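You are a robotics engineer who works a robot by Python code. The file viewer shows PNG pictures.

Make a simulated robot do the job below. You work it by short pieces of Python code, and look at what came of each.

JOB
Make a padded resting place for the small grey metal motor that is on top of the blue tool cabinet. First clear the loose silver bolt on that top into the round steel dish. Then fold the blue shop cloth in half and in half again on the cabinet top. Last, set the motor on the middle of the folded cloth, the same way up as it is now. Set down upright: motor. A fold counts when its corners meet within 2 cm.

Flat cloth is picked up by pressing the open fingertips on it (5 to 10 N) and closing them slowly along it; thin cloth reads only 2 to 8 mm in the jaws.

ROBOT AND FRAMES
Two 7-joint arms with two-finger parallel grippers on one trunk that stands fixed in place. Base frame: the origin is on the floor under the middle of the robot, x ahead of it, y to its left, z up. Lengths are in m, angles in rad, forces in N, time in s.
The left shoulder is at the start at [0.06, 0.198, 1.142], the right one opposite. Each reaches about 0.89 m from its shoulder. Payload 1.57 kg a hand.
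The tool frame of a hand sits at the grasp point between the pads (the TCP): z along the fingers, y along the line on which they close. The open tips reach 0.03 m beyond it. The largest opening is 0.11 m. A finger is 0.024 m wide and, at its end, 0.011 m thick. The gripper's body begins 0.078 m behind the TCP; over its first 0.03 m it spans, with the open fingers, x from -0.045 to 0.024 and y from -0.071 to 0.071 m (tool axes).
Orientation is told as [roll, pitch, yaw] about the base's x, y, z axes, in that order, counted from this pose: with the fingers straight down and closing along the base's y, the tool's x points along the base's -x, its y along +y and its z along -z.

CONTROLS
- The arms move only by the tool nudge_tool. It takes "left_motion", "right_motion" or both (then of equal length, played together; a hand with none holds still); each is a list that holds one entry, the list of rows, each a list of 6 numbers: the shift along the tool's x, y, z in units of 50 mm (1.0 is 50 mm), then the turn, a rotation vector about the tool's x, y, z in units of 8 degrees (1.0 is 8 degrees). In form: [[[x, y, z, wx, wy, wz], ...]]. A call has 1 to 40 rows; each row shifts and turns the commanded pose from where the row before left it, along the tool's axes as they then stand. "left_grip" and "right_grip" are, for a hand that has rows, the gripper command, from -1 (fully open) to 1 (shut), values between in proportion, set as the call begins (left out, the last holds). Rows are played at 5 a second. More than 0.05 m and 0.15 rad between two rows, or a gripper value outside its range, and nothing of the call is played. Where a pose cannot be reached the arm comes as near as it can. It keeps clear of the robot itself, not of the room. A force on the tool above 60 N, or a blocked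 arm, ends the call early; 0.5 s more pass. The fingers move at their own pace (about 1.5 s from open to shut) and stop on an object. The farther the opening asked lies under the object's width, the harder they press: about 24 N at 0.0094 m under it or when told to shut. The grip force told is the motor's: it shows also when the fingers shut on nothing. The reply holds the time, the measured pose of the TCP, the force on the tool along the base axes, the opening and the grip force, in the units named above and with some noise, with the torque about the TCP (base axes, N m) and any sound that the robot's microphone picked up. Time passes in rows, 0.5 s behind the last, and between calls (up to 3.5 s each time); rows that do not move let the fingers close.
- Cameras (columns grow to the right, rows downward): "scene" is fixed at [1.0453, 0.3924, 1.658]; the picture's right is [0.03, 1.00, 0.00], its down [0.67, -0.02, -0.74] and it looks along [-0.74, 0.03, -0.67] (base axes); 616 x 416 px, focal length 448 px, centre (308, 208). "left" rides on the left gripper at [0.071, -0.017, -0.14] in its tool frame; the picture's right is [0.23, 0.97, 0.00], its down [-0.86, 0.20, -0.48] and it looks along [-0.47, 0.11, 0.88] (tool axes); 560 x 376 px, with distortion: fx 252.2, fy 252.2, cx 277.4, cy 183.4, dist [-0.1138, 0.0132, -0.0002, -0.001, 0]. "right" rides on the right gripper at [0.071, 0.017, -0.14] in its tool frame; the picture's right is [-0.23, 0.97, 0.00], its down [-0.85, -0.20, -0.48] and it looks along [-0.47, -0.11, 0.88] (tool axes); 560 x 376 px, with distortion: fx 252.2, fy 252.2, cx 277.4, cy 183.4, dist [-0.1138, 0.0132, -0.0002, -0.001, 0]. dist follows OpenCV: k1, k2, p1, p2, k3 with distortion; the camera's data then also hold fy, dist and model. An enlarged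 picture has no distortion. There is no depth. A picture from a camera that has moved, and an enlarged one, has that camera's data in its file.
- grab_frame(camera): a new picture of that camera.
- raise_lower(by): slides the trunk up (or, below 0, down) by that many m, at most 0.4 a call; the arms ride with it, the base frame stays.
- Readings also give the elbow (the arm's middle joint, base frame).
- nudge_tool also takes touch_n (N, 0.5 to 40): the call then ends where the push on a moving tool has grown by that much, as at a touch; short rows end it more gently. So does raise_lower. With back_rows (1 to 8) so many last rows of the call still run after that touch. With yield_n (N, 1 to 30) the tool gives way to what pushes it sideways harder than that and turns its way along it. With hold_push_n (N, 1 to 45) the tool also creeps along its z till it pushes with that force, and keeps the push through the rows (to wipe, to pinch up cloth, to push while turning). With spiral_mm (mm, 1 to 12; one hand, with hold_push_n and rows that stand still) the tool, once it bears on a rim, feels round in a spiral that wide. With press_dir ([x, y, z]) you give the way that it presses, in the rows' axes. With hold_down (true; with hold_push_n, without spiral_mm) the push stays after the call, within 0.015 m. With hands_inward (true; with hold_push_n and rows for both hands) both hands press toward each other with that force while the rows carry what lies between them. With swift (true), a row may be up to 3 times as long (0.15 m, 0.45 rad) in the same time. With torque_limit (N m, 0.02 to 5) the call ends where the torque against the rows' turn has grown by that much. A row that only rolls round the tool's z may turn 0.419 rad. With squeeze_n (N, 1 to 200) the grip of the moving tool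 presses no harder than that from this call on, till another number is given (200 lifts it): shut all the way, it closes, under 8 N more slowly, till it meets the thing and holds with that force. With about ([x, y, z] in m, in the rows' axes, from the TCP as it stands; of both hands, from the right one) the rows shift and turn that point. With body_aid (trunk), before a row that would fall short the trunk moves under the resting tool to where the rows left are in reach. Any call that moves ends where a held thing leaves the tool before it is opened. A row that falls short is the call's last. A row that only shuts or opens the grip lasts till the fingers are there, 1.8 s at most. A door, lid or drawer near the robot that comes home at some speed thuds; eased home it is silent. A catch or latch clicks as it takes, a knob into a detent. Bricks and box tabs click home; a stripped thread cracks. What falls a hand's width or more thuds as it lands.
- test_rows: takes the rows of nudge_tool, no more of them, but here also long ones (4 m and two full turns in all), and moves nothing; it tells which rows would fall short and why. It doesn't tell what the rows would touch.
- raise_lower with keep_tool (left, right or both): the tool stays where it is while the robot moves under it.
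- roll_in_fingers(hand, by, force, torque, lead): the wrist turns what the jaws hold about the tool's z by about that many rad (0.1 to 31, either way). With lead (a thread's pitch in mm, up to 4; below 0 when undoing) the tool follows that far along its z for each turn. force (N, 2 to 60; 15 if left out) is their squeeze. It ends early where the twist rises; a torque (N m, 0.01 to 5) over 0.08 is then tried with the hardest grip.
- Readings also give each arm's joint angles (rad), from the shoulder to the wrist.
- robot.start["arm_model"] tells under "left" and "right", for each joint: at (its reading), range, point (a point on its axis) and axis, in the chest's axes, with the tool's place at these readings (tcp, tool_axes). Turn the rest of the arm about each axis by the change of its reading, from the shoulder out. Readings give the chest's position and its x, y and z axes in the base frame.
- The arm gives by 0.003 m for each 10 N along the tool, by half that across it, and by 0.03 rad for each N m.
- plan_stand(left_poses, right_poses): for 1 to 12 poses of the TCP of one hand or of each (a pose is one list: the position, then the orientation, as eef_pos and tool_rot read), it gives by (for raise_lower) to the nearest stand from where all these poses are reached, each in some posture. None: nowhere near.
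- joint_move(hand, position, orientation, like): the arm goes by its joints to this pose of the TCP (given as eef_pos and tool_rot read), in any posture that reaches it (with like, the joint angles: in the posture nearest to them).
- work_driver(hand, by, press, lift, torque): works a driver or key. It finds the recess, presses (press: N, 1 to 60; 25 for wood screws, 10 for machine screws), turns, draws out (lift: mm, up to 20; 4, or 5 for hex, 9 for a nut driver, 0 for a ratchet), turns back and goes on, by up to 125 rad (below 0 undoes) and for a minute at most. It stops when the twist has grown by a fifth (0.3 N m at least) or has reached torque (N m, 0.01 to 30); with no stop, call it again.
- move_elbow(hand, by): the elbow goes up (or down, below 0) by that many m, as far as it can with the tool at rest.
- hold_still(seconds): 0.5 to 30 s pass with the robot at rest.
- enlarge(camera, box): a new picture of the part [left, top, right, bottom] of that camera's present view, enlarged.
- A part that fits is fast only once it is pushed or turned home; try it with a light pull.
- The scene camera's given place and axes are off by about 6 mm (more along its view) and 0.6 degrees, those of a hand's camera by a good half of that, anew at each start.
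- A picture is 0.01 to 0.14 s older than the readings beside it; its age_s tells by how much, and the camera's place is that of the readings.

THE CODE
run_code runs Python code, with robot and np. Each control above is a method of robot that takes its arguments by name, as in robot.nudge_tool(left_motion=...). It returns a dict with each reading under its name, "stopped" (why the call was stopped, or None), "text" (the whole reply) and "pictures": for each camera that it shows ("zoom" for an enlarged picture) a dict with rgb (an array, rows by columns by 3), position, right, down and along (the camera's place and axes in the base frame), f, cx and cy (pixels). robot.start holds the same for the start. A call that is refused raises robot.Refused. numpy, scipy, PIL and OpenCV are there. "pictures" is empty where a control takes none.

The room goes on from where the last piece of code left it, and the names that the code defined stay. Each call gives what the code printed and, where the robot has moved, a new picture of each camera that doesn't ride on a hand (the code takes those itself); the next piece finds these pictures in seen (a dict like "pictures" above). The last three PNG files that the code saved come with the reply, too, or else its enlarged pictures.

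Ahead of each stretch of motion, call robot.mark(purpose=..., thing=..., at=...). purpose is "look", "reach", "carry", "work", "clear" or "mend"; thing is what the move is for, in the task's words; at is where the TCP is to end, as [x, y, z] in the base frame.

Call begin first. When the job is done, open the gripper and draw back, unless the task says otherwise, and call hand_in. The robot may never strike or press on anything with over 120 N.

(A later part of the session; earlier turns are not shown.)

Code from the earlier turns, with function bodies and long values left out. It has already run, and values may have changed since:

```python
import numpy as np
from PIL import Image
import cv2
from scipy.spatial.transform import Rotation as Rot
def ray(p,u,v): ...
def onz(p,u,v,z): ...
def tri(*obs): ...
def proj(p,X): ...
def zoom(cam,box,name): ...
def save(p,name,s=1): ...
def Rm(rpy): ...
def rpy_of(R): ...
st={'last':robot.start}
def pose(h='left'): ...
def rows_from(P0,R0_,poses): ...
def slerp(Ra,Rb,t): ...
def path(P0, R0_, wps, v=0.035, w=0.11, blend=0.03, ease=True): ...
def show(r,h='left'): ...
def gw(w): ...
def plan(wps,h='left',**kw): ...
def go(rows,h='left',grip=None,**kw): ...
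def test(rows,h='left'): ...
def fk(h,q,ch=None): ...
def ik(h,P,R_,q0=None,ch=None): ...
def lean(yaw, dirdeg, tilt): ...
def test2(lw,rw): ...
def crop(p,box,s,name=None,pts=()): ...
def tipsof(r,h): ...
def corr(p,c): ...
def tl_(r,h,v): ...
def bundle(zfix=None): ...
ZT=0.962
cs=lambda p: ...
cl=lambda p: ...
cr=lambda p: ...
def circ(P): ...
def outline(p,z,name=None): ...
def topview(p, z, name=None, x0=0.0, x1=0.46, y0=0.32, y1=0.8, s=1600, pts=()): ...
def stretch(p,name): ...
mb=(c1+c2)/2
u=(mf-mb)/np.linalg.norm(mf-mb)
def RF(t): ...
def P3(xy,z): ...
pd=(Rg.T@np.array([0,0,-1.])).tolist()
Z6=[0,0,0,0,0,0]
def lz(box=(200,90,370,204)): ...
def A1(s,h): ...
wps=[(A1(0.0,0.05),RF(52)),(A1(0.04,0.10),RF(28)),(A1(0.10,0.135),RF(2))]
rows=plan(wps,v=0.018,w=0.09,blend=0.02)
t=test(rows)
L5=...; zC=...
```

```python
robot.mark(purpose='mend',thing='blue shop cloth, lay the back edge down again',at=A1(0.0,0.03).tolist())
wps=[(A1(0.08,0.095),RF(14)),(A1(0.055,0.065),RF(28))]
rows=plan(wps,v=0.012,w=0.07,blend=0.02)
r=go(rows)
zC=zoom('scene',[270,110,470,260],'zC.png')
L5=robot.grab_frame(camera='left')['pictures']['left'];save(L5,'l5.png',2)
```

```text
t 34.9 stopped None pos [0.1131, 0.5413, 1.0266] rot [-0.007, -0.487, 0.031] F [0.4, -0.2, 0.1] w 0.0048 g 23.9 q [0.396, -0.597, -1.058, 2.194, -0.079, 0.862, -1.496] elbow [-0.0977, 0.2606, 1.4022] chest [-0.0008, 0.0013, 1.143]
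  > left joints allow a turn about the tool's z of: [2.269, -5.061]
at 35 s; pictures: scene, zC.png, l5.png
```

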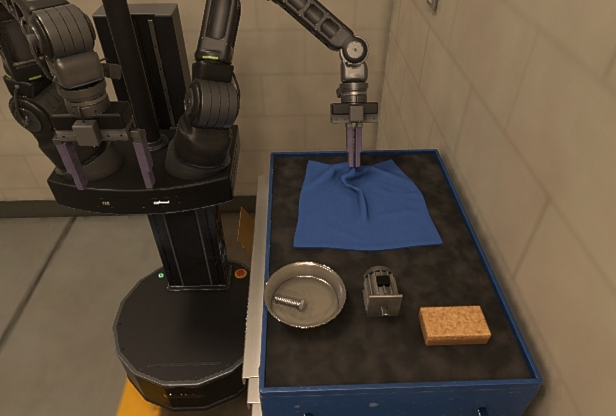

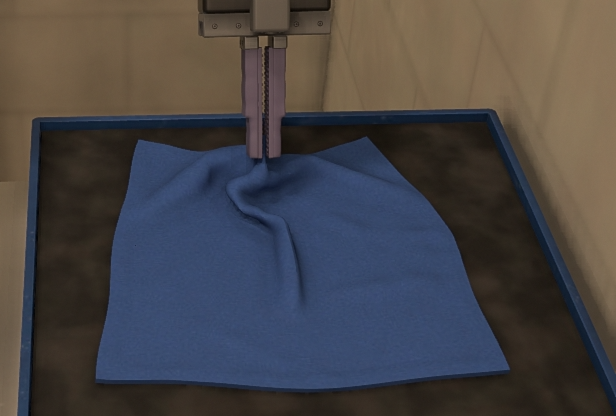

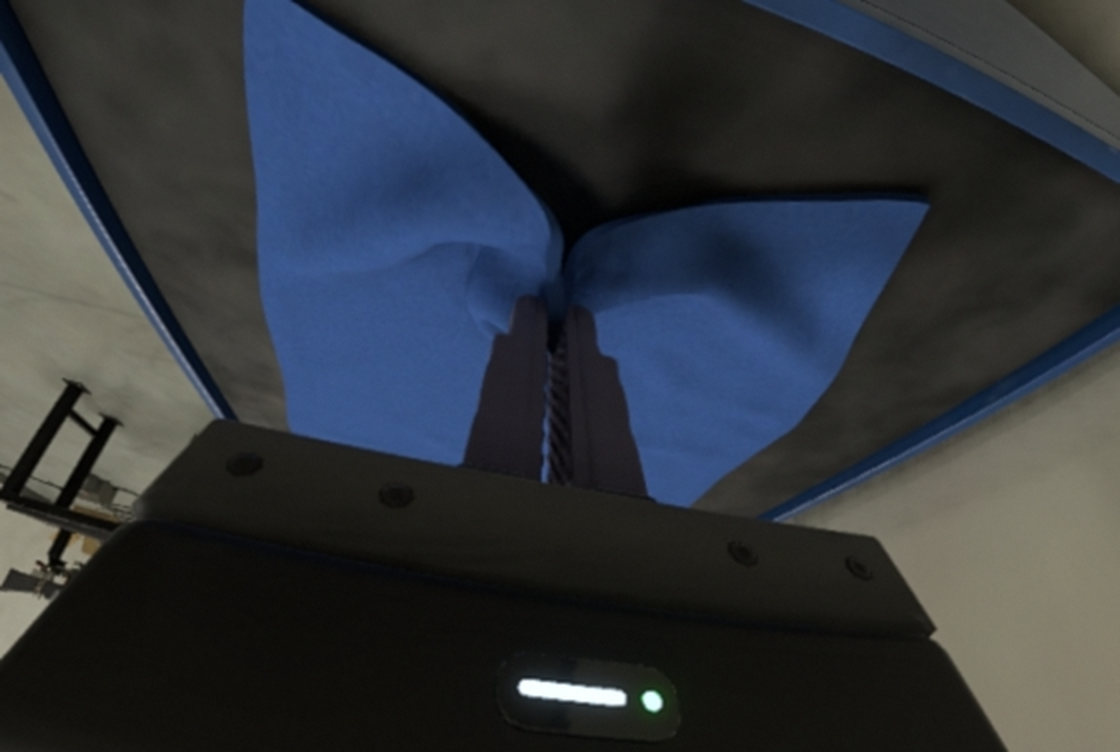

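```python
wps=[(A1(0.03,0.044),RF(40)),(A1(0.001,0.032),RF(52))]
rows=plan(wps,v=0.012,w=0.07,blend=0.02)
r=go(rows)
zC=zoom('scene',[270,110,470,260],'zC.png')
pd=(pose()[1].T@np.array([0,0,-1.])).tolist()
r=go([Z6]*3,hold_push_n=3,press_dir=pd)
r=go([Z6]*4,grip=gw(0.055))
zD=zoom('scene',[270,110,470,260],'zD.png')
L5=robot.grab_frame(camera='left')['pictures']['left'];save(L5,'l5.png',2)
```

```text
t 37.1 stopped None pos [0.0577, 0.5392, 0.994] rot [0.008, -0.911, 0.019] F [-0.1, -0.6, 0.9] w 0.0048 g 23.5 q [0.182, -1.011, -1.497, 2.087, -0.063, 0.974, -1.845] elbow [-0.2058, 0.2438, 1.3043] chest [-0.0002, 0.0014, 1.1428]
  > left joints allow a turn about the tool's z of: [1.571, -5.585]
t 37.8 stopped None pos [0.0568, 0.5396, 0.9926] rot [0.008, -0.911, 0.019] F [0.9, 0.2, 1.6] w 0.0048 g 23.6 q [0.182, -1.011, -1.499, 2.086, -0.065, 0.974, -1.845] elbow [-0.2014, 0.2445, 1.3013] chest [-0.0002, 0.0014, 1.1428]
  > left joints allow a turn about the tool's z of: [1.571, -5.585]
t 40.3 stopped None pos [0.0588, 0.5398, 0.9928] rot [0.005, -0.912, 0.022] F [-0.8, 0.0, -1.4] w 0.0541 g 0.1 q [0.18, -1.011, -1.499, 2.087, -0.063, 0.972, -1.843] elbow [-0.2014, 0.2445, 1.3013] chest [-0.0003, 0.0015, 1.1427]
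  > left joints allow a turn about the tool's z of: [1.571, -5.585]
at 40 s; pictures: scene, zC.png, zD.png, l5.png
```

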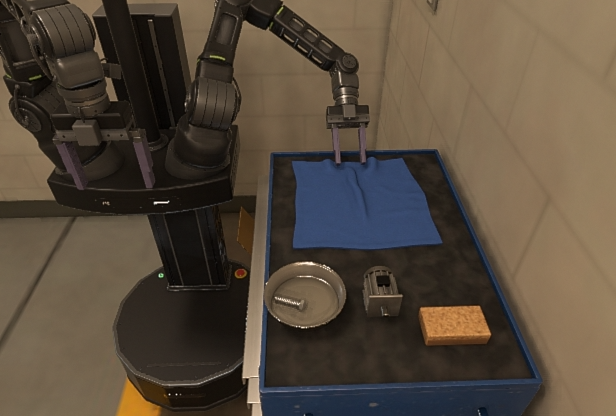

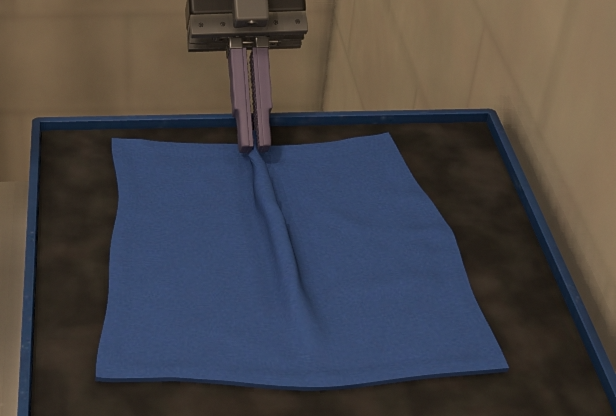

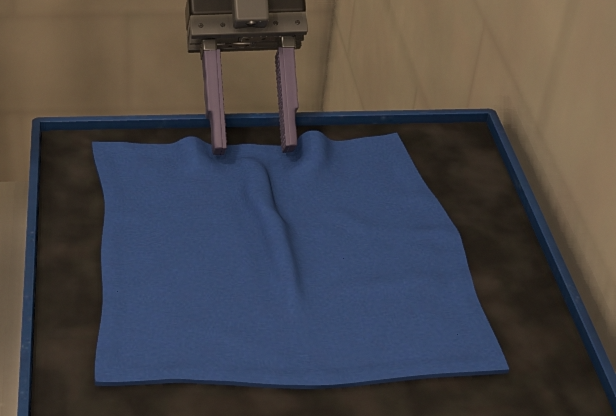

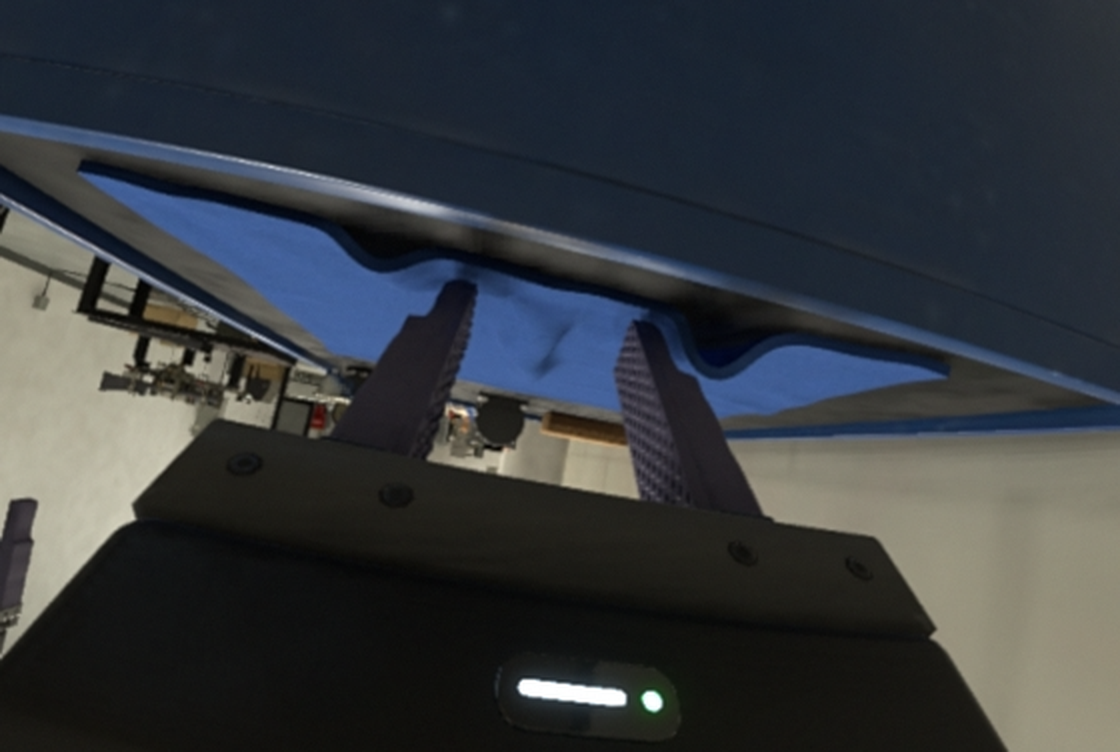

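```python
c1=onz(cs(zD),92,141,ZT+.004);c2=onz(cs(zD),398,133,ZT+.004);c4=onz(cs(zD),95,381,ZT+.004);c3=onz(cs(zD),509,370,ZT+.004)
print(c1,c2,c3,c4)
print(tri((cs(zD),92,141),(cl(L5),80/2,171/2)),tri((cs(zD),398,133),(cl(L5),948/2,376/2)))
def dirv(a): return np.array([np.cos(np.radians(a)),np.sin(np.radians(a)),0])
def tcp_con(con,R_): return con-0.029*R_[:,2]-0.010*R_[:,0]
def tcp_tip(t,R_): return np.array(t)-0.03*R_[:,2]
def path2(starts,keys,v=0.035,w=0.11,blend=1.0,ease=True):
    # keys: list of (left pose, right pose); both hands share the timing
    K=[starts]+keys;n_=len(keys);cost=[]
    for i in range(n_):
        cost.append(max(1e-6,*[max(np.linalg.norm(np.array(K[i+1][j][0])-K[i][j][0])/v,Rot.from_matrix(K[i][j][1].T@K[i+1][j][1]).magnitude()/w) for j in (0,1)]))
    c=np.r_[0,np.cumsum(cost)];T=c[-1]
    def at(s,j):
        s=min(max(s,0),T);i=min(np.searchsorted(c,s,side='right')-1,n_-1);t=(s-c[i])/cost[i]
        return np.array(K[i][j][0])*(1-t)+np.array(K[i+1][j][0])*t,slerp(K[i][j][1],K[i+1][j][1],t)
    n=max(1,int(np.ceil(T+(2 if ease and T>1 else 0))));sp=np.ones(n)
    if ease and n>=4: sp[0]=sp[-1]=0.35;sp[1]=sp[-2]=0.75
    ss=np.cumsum(sp)/sp.sum()*T;out=[[],[]]
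    for s in ss:
        hw=min(blend,s,T-s)
        for j in (0,1): out[j].append((np.mean([at(s+k,j)[0] for k in np.linspace(-hw,hw,9)],axis=0),at(s,j)[1]))
    return out
def plan2(keys,**kw):
    s=(pose('left'),pose('right'));o=path2(s,keys,**kw);return rows_from(*s[0],o[0]),rows_from(*s[1],o[1])
def go2(rr,gl=None,gr=None,**kw):
    a=dict(left_motion=[rr[0]],right_motion=[rr[1]])
    if gl is not None:a['left_grip']=gl
    if gr is not None:a['right_grip']=gr
    r=robot.nudge_tool(**a,**kw);st['last']=r;show(r,'left');print('R pos',r['right_eef_pos'],'rot',r['right_tool_rot'],'F',r['right_force'],'w',r['right_width'],'g',r['right_grasp_force'],'q',r['right_joint angles'],'elbow',r['right_elbow']);return r
def t2(rr):
    t=robot.test_rows(left_motion=[rr[0]],right_motion=[rr[1]])['text'];print(len(rr[0]),t);return 'every row' in t
up=np.array([0,0,1.])
for TL in (30,38):
    RL=lean(45,45,TL);RR=lean(135,135,TL)
    PL=tcp_con(c2+0.026*dirv(-45),RL);PR=tcp_con(c1+0.026*dirv(45),RR);print(PL,PR)
    P0,R0_=pose()
    keys=[((P0+0.05*up,R0_),((0.37,0.16,1.17),lean(30,60,10))),((PL+0.06*up+[0,-0.03,0],lean(35,35,35)),((0.20,0.35,1.09),lean(115,125,28))),((PL+0.03*up,RL),(PR+0.03*up,RR)),((PL,RL),(PR,RR))]
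    def key(x,h,yl,ll,yr,lr):
        a=lean(yl,*ll);b=lean(yr,*lr);return ((tcp_tip((x,0.672,ZT+h),a),a),(tcp_tip((x,0.411,ZT+h),b),b))
    keys+=[key(0.12,0.08,65,(65,22),115,(125,TL-3)),key(0.21,0.115,90,(90,14),90,(105,28)),key(0.29,0.08,112,(110,12),68,(95,30)),key(0.34,0.018,135,(135,12),45,(90,32))]
    test2([k[0] for k in keys],[k[1] for k in keys])
```

```text
[0.04963979 0.38669364 0.966     ] [0.04667245 0.68361415 0.966     ] [0.36904405 0.70760242 0.966     ] [0.36963341 0.38664556 0.966     ]
(array([0.04887825, 0.38649772, 0.96570885]), [0.00027424219644442546, 0.0002742421964444016]) (array([0.04837287, 0.68346694, 0.96796335]), [0.0007748898477060114, 0.0007748898477061573])
[0.0609279  0.66110005 0.99611474] [0.07215389 0.40094909 0.99611474]
every row is in reach
[0.05800449 0.65817664 0.99500893] [0.07507731 0.39802568 0.99500893]
every row is in reach
at 40 s; pictures: scene
```

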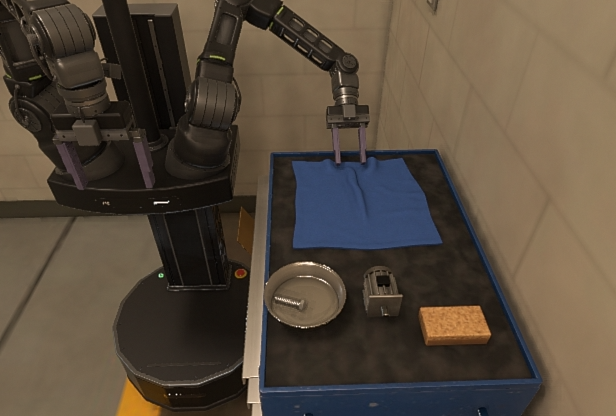

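```python
TL=30;RL=lean(45,45,TL);RR=lean(135,135,TL)
PL=tcp_con(c2+0.026*dirv(-45),RL);PR=tcp_con(c1+0.026*dirv(45),RR)
P0,R0_=pose()
keys=[((P0+0.05*up+[0,0.01,0],R0_),((0.37,0.16,1.17),lean(30,60,10))),((PL+0.06*up+[0,-0.03,0],lean(35,35,35)),((0.20,0.35,1.09),lean(115,125,28))),((PL+0.03*up,RL),(PR+0.03*up,RR))]
rr=plan2(keys,v=0.04,w=0.13)
if t2(rr):
    robot.mark(purpose='reach',thing='blue shop cloth, both back corners',at=PL.tolist())
    r=go2(rr,gr=gw(0.036))
    def both(name,pl=(),pr=(),box=(170,60,400,214)):
        zl_=robot.enlarge(camera='left',box=list(box))['pictures']['zoom'];zr_=robot.enlarge(camera='right',box=list(box))['pictures']['zoom']
        o=[]
        for z,c,pts in ((zl_,cl,pl),(zr_,cr,pr)):
            a=np.clip(z['rgb']*1.3,0,255).astype(np.uint8).copy()
            for q in pts: cv2.circle(a,tuple(int(x) for x in proj(c(z),q)),3,(255,0,0),-1)
            o.append(a)
        Image.fromarray(np.hstack(o)).save(name);return zl_,zr_
    hl,hr=both('h.png',[c2],[c1]);print(proj(cl(hl),c2),proj(cr(hr),c1))
```

```text
22 every row is in reach
t 45.8 stopped None pos [0.0602, 0.6599, 1.0274] rot [0.006, -0.524, 0.78] F [-0.6, -0.3, 0.5] w 0.0541 g 0.0 q [0.403, -0.384, -1.21, 2.059, 0.19, 0.552, -1.131] elbow [-0.0492, 0.29, 1.419] chest [-0.001, 0.0022, 1.1433]
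  > left joints allow a turn about the tool's z of: [2.967, -4.538]
  > right joints allow a turn about the tool's z of: [0.698, -2.618]
R pos [0.0729, 0.3992, 1.0236] rot [-0.002, -0.518, 2.36] F [-1.2, 0.0, 0.2] w 0.0359 g 0.1 q [-1.206, 0.997, 0.253, 1.456, 0.211, 0.761, -1.101] elbow [0.1536, -0.0001, 1.364]
[353.73487108 175.22923956] [316.42501721 142.53236299]
at 46 s; pictures: scene, h.png
```

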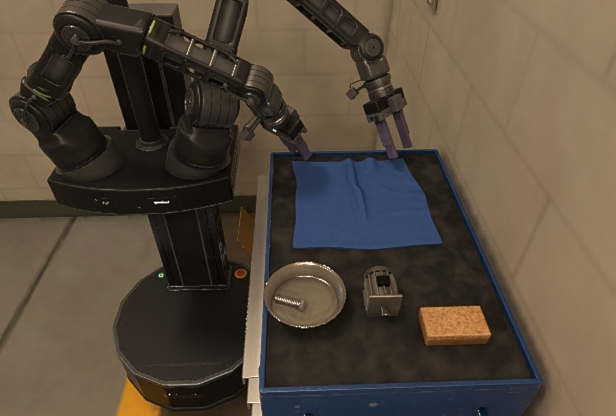

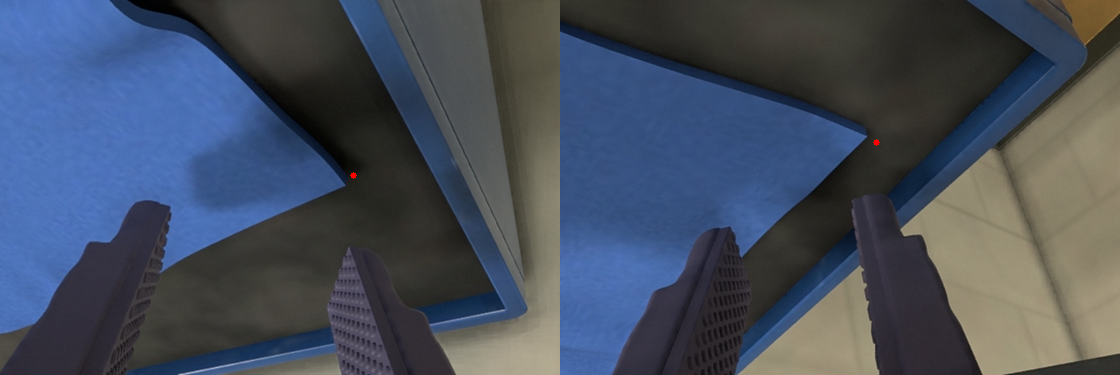

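```python
c2h=onz(cl(hl),345,186,ZT+.005);c1h=onz(cr(hr),307,135,ZT+.004);c2h[2]=ZT+.004;print(c2h,c1h)
print('edge dirs',onz(cl(hl),175,265,ZT+.004)-c2h,onz(cr(hr),60,46,ZT+.004)-c1h,onz(cr(hr),190,255,ZT+.004)-c1h)
PL=tcp_con(c2h+0.027*dirv(-45),RL);PR=tcp_con(c1h+0.027*dirv(45),RR)
robot.mark(purpose='reach',thing='blue shop cloth, both back corners',at=PL.tolist())
rr=plan2([((PL+0.002*up,RL),(PR+0.002*up,RR))],v=0.008)
r=go2(rr,gl=gw(0.036))
pd=[float(np.sin(np.radians(TL))),0,float(np.cos(np.radians(TL)))]
r=go2(([Z6]*4,[Z6]*4),hold_push_n=6,press_dir=pd)
hl,hr=both('h.png',box=(200,100,355,204))
```

```text
[0.05113969 0.68600355 0.966     ] [0.05448426 0.38562353 0.966     ]
edge dirs [0.08862291 0.01123075 0.        ] [0.07837623 0.00724169 0.        ] [0.00436597 0.07321212 0.        ]
t 47.4 stopped None pos [0.0661, 0.6626, 0.9967] rot [-0.004, -0.518, 0.793] F [0.0, -0.7, 1.0] w 0.0355 g 0.0 q [0.223, -0.361, -1.388, 2.07, 0.227, 0.48, -1.168] elbow [-0.0491, 0.3071, 1.4119] chest [-0.001, 0.0022, 1.1433]
  > left joints allow a turn about the tool's z of: [2.967, -4.538]
  > right joints allow a turn about the tool's z of: [0.524, -2.618]
R pos [0.0763, 0.4013, 0.9989] rot [-0.002, -0.531, 2.357] F [0.4, 0.6, 0.6] w 0.0359 g 0.0 q [-1.178, 1.038, 0.265, 1.477, 0.213, 0.703, -1.138] elbow [0.1577, 0.006, 1.3554]
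t 48.4 stopped None pos [0.0663, 0.6626, 0.9948] rot [-0.003, -0.519, 0.792] F [-0.2, -0.5, 4.5] w 0.0355 g 0.0 q [0.201, -0.361, -1.408, 2.068, 0.229, 0.473, -1.171] elbow [-0.046, 0.3092, 1.4124] chest [-0.0002, 0.0007, 1.1447]
  > left joints allow a turn about the tool's z of: [2.967, -4.538]
  > right joints allow a turn about the tool's z of: [0.698, -2.618]
R pos [0.0759, 0.4014, 0.9944] rot [-0.004, -0.533, 2.358] F [0.8, -2.1, 7.0] w 0.0359 g 0.0 q [-1.175, 1.049, 0.267, 1.478, 0.211, 0.691, -1.143] elbow [0.1633, 0.0098, 1.3523]
at 48 s; pictures: scene, h.png
```

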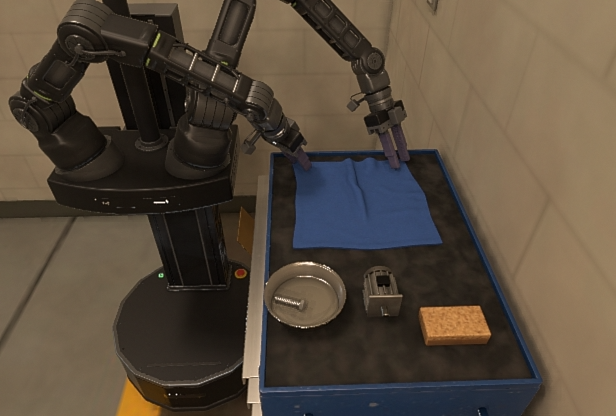

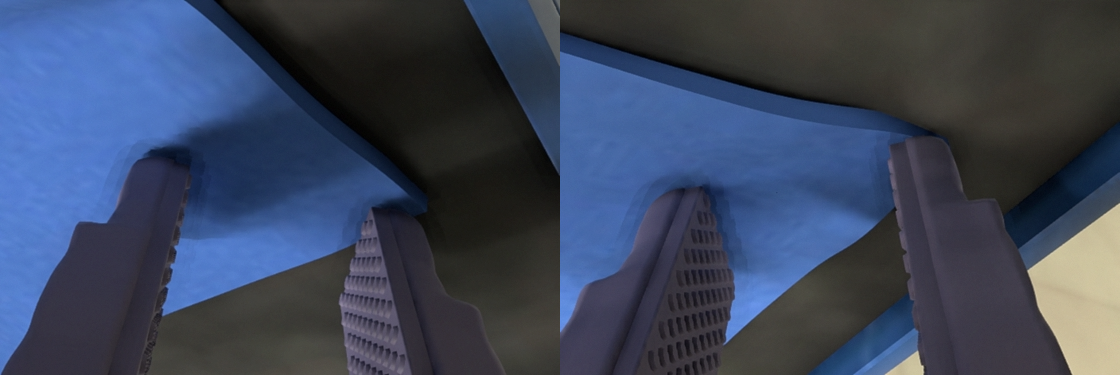

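```python
r=go2(([Z6]*4,[Z6]*4),gl=1.0,gr=1.0,hold_push_n=6,press_dir=pd)
hl,hr=both('h.png',box=(200,100,355,204))
zD=zoom('scene',[270,110,470,260],'zD.png')
```

```text
t 54.2 stopped None pos [0.066, 0.6628, 0.9946] rot [-0.003, -0.529, 0.788] F [-0.5, 0.0, 7.4] w 0.004 g 24.5 q [0.201, -0.374, -1.408, 2.073, 0.225, 0.466, -1.18] elbow [-0.0537, 0.3094, 1.4096] chest [-0.0003, 0.0009, 1.1445]
  > left joints allow a turn about the tool's z of: [2.967, -4.712]
  > right joints allow a turn about the tool's z of: [0.698, -2.618]
R pos [0.0758, 0.4017, 0.9948] rot [-0.004, -0.535, 2.356] F [-0.4, 0.8, 5.2] w 0.0016 g 2.2 q [-1.173, 1.047, 0.269, 1.48, 0.211, 0.689, -1.141] elbow [0.1633, 0.0098, 1.3523]
at 54 s; pictures: scene, h.png, zD.png
```

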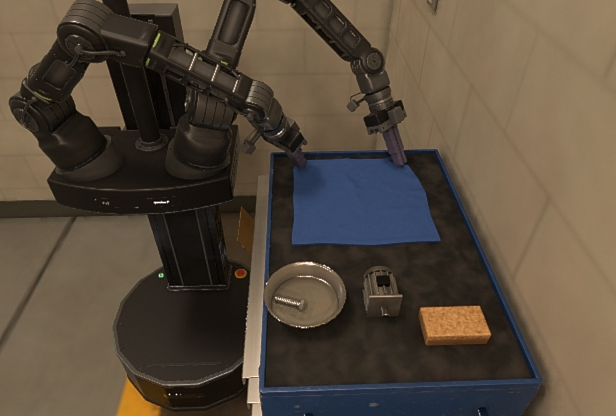

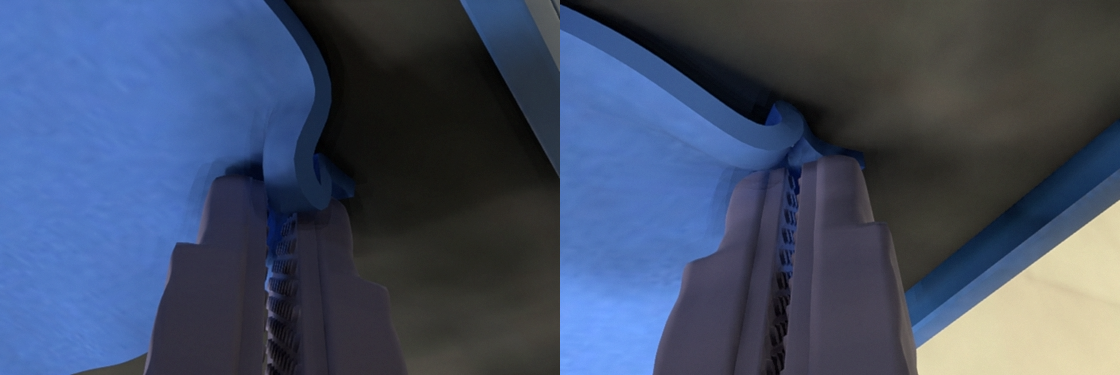

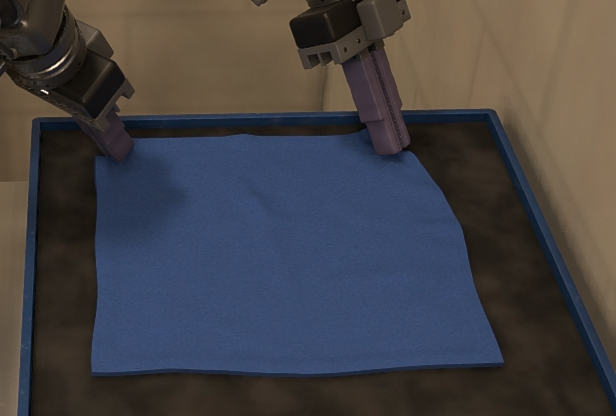

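```python
z=zoom('right',[240,115,333,177],'hr.png');save(z,'hr.png',2)
z=zoom('scene',[270,135,340,182],'zs.png')
```

```text
at 54 s; pictures: hr.png, zs.png
```

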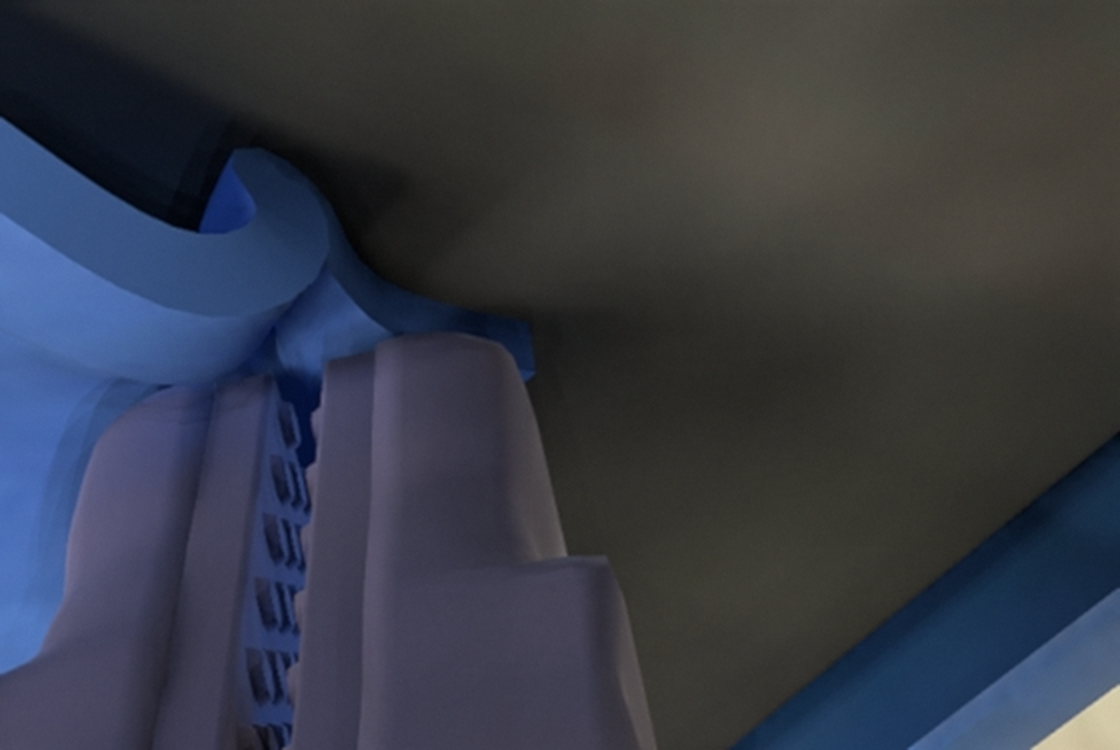

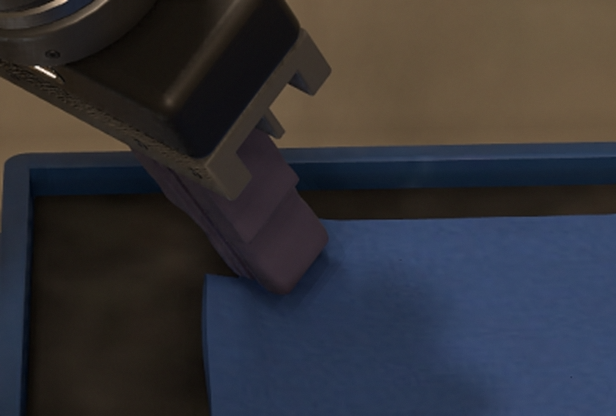

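```python
PLn,_=pose('left');PRn,_=pose('right')
robot.mark(purpose='work',thing='blue shop cloth, first fold',at=[0.33,0.68,1.01])
rr=plan2([((PLn+[0.003,-0.004,0.012],RL),(PRn+[0.003,0.002,0.012],RR))],v=0.006,ease=False)
r=go2(rr)
hl,hr=both('h.png',box=(200,100,355,204))
```

```text
t 55.5 stopped stopped in row 3 (right hand): the held thing left the tool; the commanded pose is now the measured one pos [0.0691, 0.6595, 1.0038] rot [-0.002, -0.516, 0.789] F [0.7, 0.0, 0.7] w 0.004 g 24.1 q [0.288, -0.358, -1.314, 2.08, 0.218, 0.492, -1.148] elbow [-0.046, 0.3018, 1.4178] chest [0.0008, 0.0021, 1.1442]
  > left joints allow a turn about the tool's z of: [2.967, -4.538]
  > right joints allow a turn about the tool's z of: [0.698, -2.618]
  > stopped in row 3 (right hand): the held thing left the tool; the commanded pose is now the measured one
R pos [0.0787, 0.403, 1.0017] rot [0.004, -0.518, 2.353] F [0.0, 0.3, -0.1] w 0.0005 g 0.2 q [-1.189, 1.045, 0.257, 1.447, 0.201, 0.735, -1.117] elbow [0.1596, 0.0112, 1.3531]
at 55 s; pictures: scene, h.png
```

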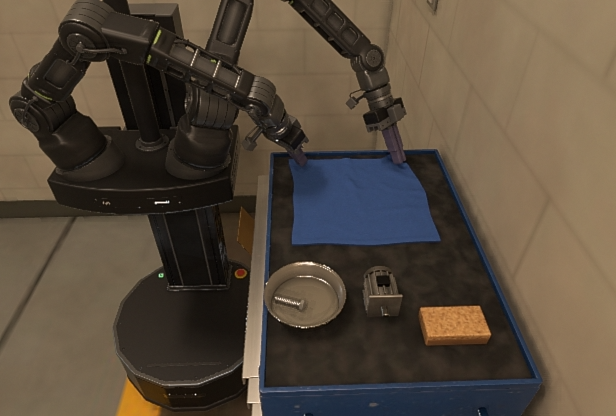

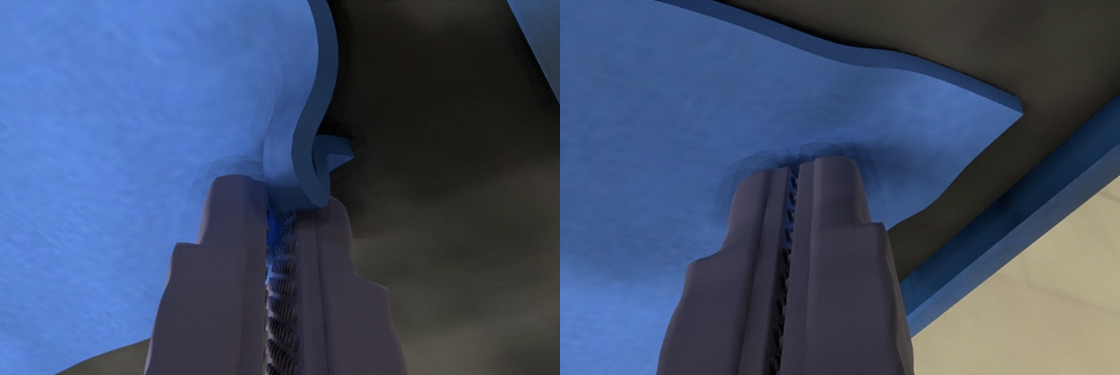

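```python
c1h=onz(cr(hr),1022-560,113,ZT+.004);print(c1h)
z=zoom('right',[230,50,430,184],'hr.png')
topview(cr(z),ZT+.004,'top.png',x0=0.0,x1=0.15,y0=0.32,y1=0.47,s=4000).shape
```

```text
[0.04523298 0.37757275 0.966     ]
at 55 s; pictures: hr.png, top.png
```

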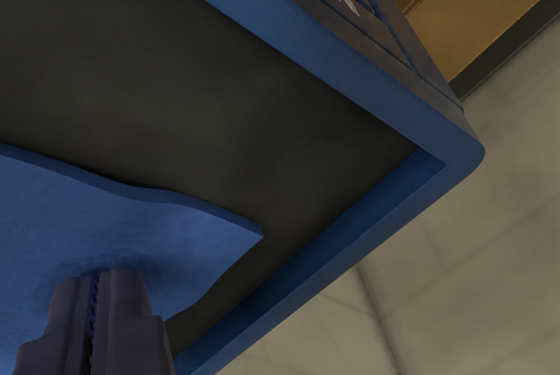

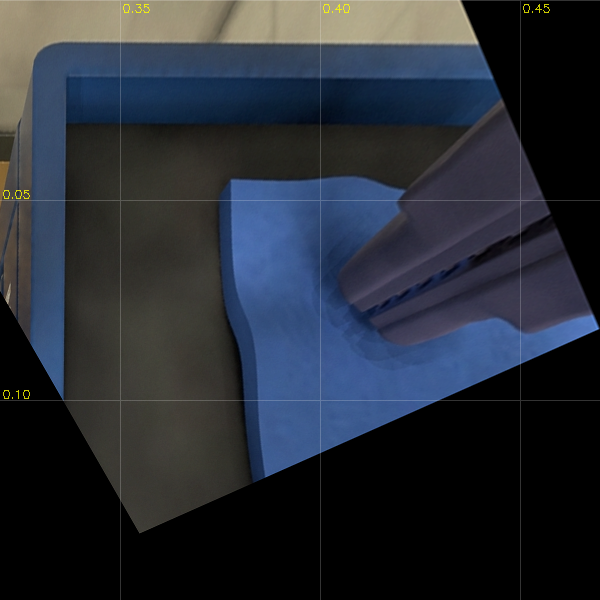

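```python
PR=tcp_con(c1h+0.033*dirv(45)+0.001*dirv(135),RR);print(PR)
robot.mark(purpose='mend',thing='blue shop cloth, near back corner',at=PR.tolist())
Pn,_=pose('right')
rows=plan([(Pn+0.006*up,RR),(PR+0.011*up,RR),(PR+0.001*up,RR)],h='right',v=0.005,blend=0.004)
r=go(rows,h='right',grip=gw(0.045))
r=go([Z6]*3,h='right',hold_push_n=7,press_dir=pd)
def rz(box=(210,100,365,204)):
    return np.clip(robot.enlarge(camera='right',box=list(box))['pictures']['zoom']['rgb']*1.3,0,255).astype(np.uint8)
ims=[rz()]
step=(pose('right')[1].T@dirv(45))/0.05
r=go([[*(step*0.010/14),0,0,0]]*14,h='right',grip=gw(0.024),hold_push_n=7,press_dir=pd)
ims.append(rz());Image.fromarray(np.hstack(ims)).save('h.png')
```

```text
[0.07198972 0.39748505 0.99611474]
t 57.2 stopped None pos [0.073, 0.3976, 1.0001] rot [0.0, -0.522, 2.355] F [0.7, -0.4, 0.7] w 0.0445 g 0.0 q [-1.185, 1.026, 0.267, 1.492, 0.202, 0.7, -1.117] elbow [0.1569, 0.0039, 1.3551] chest [0.0008, 0.002, 1.1442]
  > right joints allow a turn about the tool's z of: [0.524, -2.618]
t 58.1 stopped None pos [0.0713, 0.3979, 0.9944] rot [-0.003, -0.522, 2.356] F [0.2, -1.1, 6.0] w 0.0445 g 0.2 q [-1.183, 1.037, 0.269, 1.496, 0.201, 0.686, -1.122] elbow [0.1609, 0.0069, 1.3559] chest [-0.0002, 0.001, 1.1439]
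  > right joints allow a turn about the tool's z of: [0.524, -2.618]
t 61.6 stopped None pos [0.0776, 0.4037, 0.994] rot [-0.004, -0.524, 2.362] F [-1.1, -1.6, 7.2] w 0.0241 g 0.1 q [-1.175, 1.059, 0.271, 1.456, 0.195, 0.707, -1.133] elbow [0.1596, 0.0107, 1.3505] chest [-0.0005, 0.0011, 1.1438]
  > right joints allow a turn about the tool's z of: [0.873, -2.618]
at 62 s; pictures: scene, h.png
```

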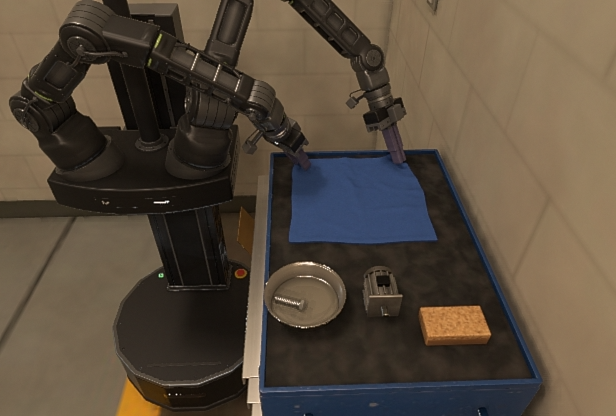

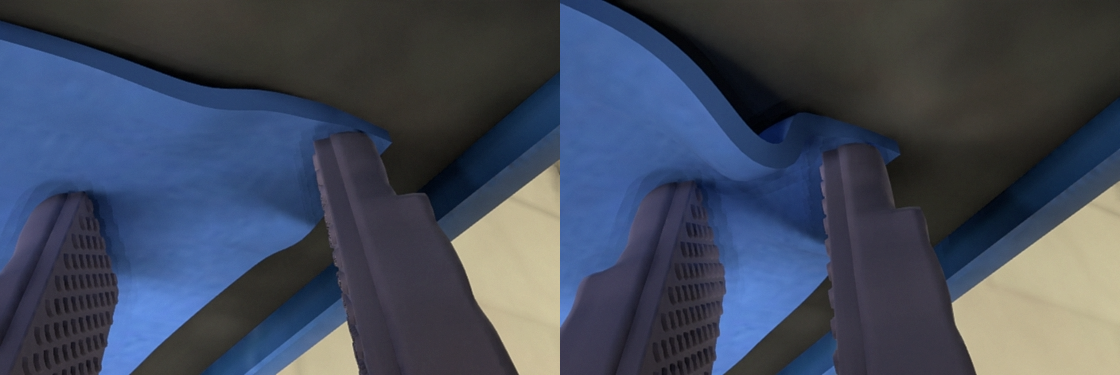

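```python
z=zoom('right',[225,115,318,177],'hr.png');a=np.clip(z['rgb']*1.4,0,255).astype(np.uint8);Image.fromarray(a).resize((1120,750),Image.BICUBIC).save('hr.png')
z=zoom('scene',[270,135,340,182],'zs.png')
z=zoom('left',[0,0,280,188],'hl.png')
```

```text
at 66 s; pictures: hr.png, zs.png, hl.png
```

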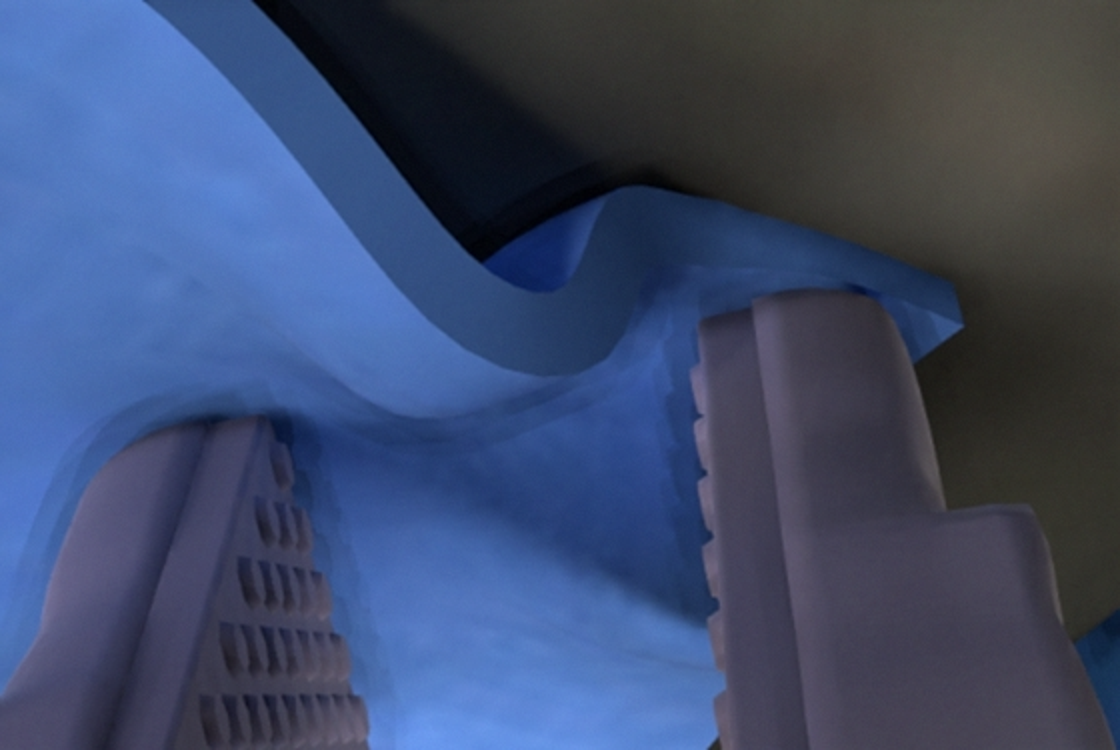

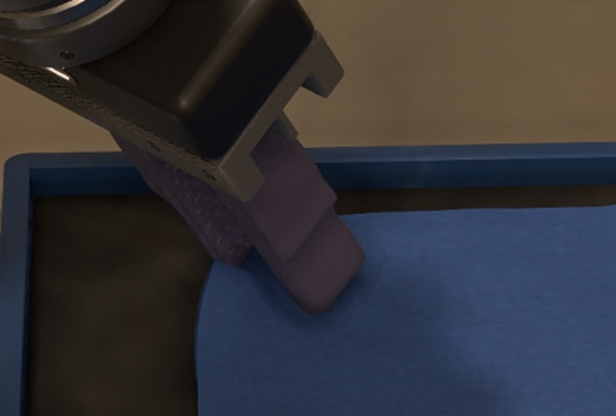

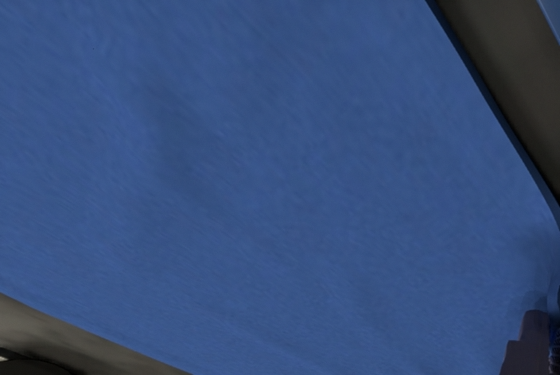

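```python
TR=25;RR=lean(180,180,TR)
PR=tcp_con(c1h+0.012*dirv(0)+0.031*dirv(90),RR);print(PR)
Pn,Rn=pose('right');PLn,_=pose('left')
robot.mark(purpose='mend',thing='blue shop cloth, near back corner',at=PR.tolist())
keys=[((PLn+[0.002,-0.002,0],RL),(Pn+0.015*up,lean(142,142,30))),((PLn+[0.006,-0.008,0],RL),(PR+0.02*up,RR))]
rr=plan2(keys,v=0.015,w=0.13)
def key(x,h,yl,ll,yr,lr):
    a=lean(yl,*ll);b=lean(yr,*lr);return ((tcp_tip((x,0.672,ZT+h),a),a),(tcp_tip((x,0.411,ZT+h),b),b))
kk=keys+[((PLn,RL),(PR,RR)),key(0.11,0.08,65,(65,22),145,(145,28)),key(0.20,0.115,90,(90,14),100,(105,28)),key(0.28,0.08,112,(110,12),62,(85,30)),key(0.33,0.018,135,(135,12),30,(80,32))]
test2([k[0] for k in kk],[k[1] for k in kk])
if t2(rr):
    r=go2(rr,gr=gw(0.042))
    z=zoom('right',[180,50,380,184],'hr.png')
    topview(cr(z),ZT+.004,'top.png',x0=0.0,x1=0.15,y0=0.32,y1=0.47,s=4000).shape
```

```text
[0.06042583 0.40857275 0.99650911]
every row is in reach
9 every row is in reach
t 68.3 stopped None pos [0.0754, 0.6515, 1.0054] rot [0.003, -0.521, 0.785] F [0.5, -0.4, -0.3] w 0.004 g 24.1 q [0.363, -0.37, -1.229, 2.121, 0.202, 0.469, -1.127] elbow [-0.0482, 0.2944, 1.4193] chest [-0.0005, 0.0034, 1.1452]
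  > left joints allow a turn about the tool's z of: [2.967, -4.538]
  > right joints allow a turn about the tool's z of: [4.712, -1.396]
R pos [0.0621, 0.409, 1.0149] rot [0.007, -0.441, 3.139] F [-0.1, 0.4, -0.8] w 0.0421 g 0.1 q [-1.239, 1.389, 0.394, 0.789, -0.014, 1.401, -1.658] elbow [0.1477, 0.0727, 1.2678]
at 68 s; pictures: scene, hr.png, top.png
```

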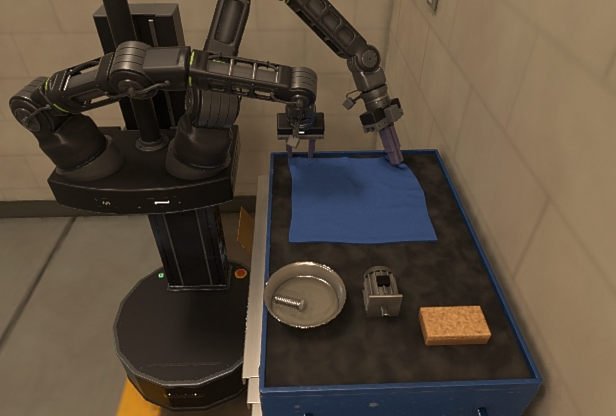

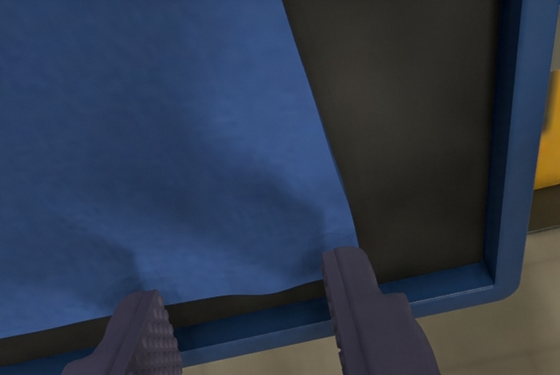

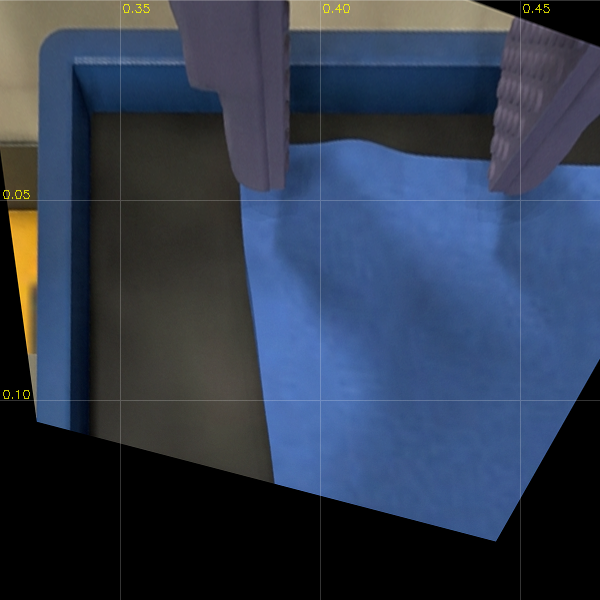

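```python
RR=lean(173,173,25)
PR=tcp_con(np.array([0.0525,0.411,ZT+.004]),RR);print(PR)
robot.mark(purpose='mend',thing='blue shop cloth, near back corner',at=PR.tolist())
rows=plan([(PR,RR)],h='right',v=0.006,w=0.05)
test(rows,'right')
r=go(rows,h='right')
pdR=(RR.T@np.array([0,0,-1.])).tolist()
r=go([Z6]*3,h='right',hold_push_n=7,press_dir=pdR)
ims=[rz()]
step=(pose('right')[1].T@dirv(83))/0.05
r=go([[*(step*0.008/8),0,0,0]]*8,h='right',grip=gw(0.022),hold_push_n=7,press_dir=pdR)
ims.append(rz());Image.fromarray(np.hstack(ims)).save('h.png')
```

```text
[0.05566905 0.41061089 0.99650911]
every row is in reach
t 69.8 stopped None pos [0.0562, 0.4101, 0.9971] rot [-0.003, -0.432, 3.012] F [0.2, -0.7, 1.7] w 0.0421 g 0.0 q [-1.225, 1.337, 0.377, 0.942, 0.003, 1.239, -1.553] elbow [0.1521, 0.0623, 1.281] chest [-0.0005, 0.0033, 1.1452]
  > right joints allow a turn about the tool's z of: [4.014, -1.571]
t 70.6 stopped None pos [0.0571, 0.4111, 0.9952] rot [-0.003, -0.434, 3.014] F [0.9, -0.9, 5.9] w 0.0421 g 0.1 q [-1.225, 1.34, 0.377, 0.939, 0.003, 1.241, -1.555] elbow [0.152, 0.0651, 1.2811] chest [-0.0006, 0.0029, 1.1452]
  > right joints allow a turn about the tool's z of: [4.014, -1.571]
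t 73.0 stopped None pos [0.0572, 0.4193, 0.995] rot [-0.002, -0.432, 3.014] F [-0.8, 0.3, 8.1] w 0.0222 g 0.4 q [-1.241, 1.379, 0.375, 0.866, 0.002, 1.274, -1.552] elbow [0.1492, 0.0713, 1.271] chest [-0.0007, 0.003, 1.1452]
  > right joints allow a turn about the tool's z of: [4.014, -1.571]
at 73 s; pictures: scene, h.png
```

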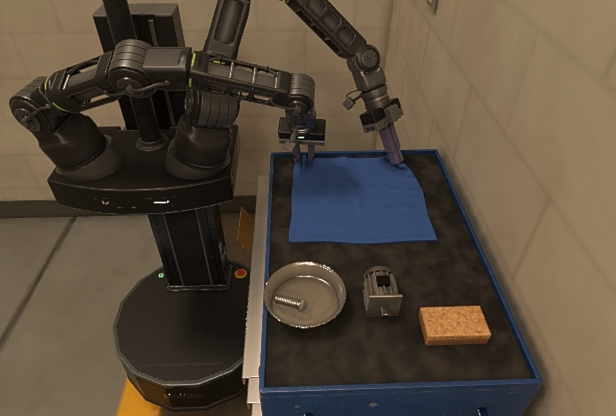

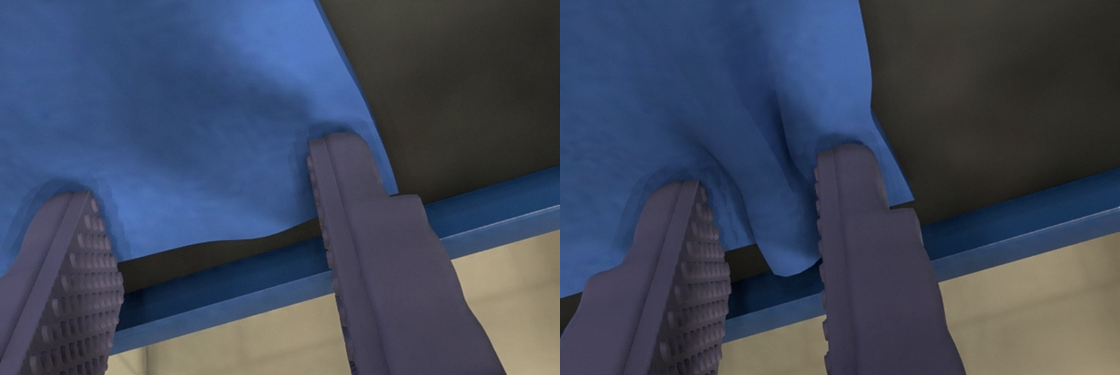

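```python
r=go([[*(step*0.004/8),0,0,0]]*8,h='right',grip=1.0,hold_push_n=6,press_dir=pdR)
hl,hr=both('h.png',box=(200,100,355,204))
zD=zoom('scene',[270,110,470,260],'zD.png')
topview(cs(zD),ZT+.004,'top.png').shape
```

```text
t 79.8 stopped None pos [0.0589, 0.4233, 0.995] rot [0.0, -0.435, 3.013] F [0.2, -1.8, 6.0] w 0.0084 g 12.7 q [-1.248, 1.401, 0.375, 0.82, 0.0, 1.295, -1.553] elbow [0.1448, 0.0738, 1.2639] chest [-0.0006, 0.003, 1.1452]
  > right joints allow a turn about the tool's z of: [4.014, -1.571]
at 80 s; pictures: scene, h.png, zD.png, top.png
```

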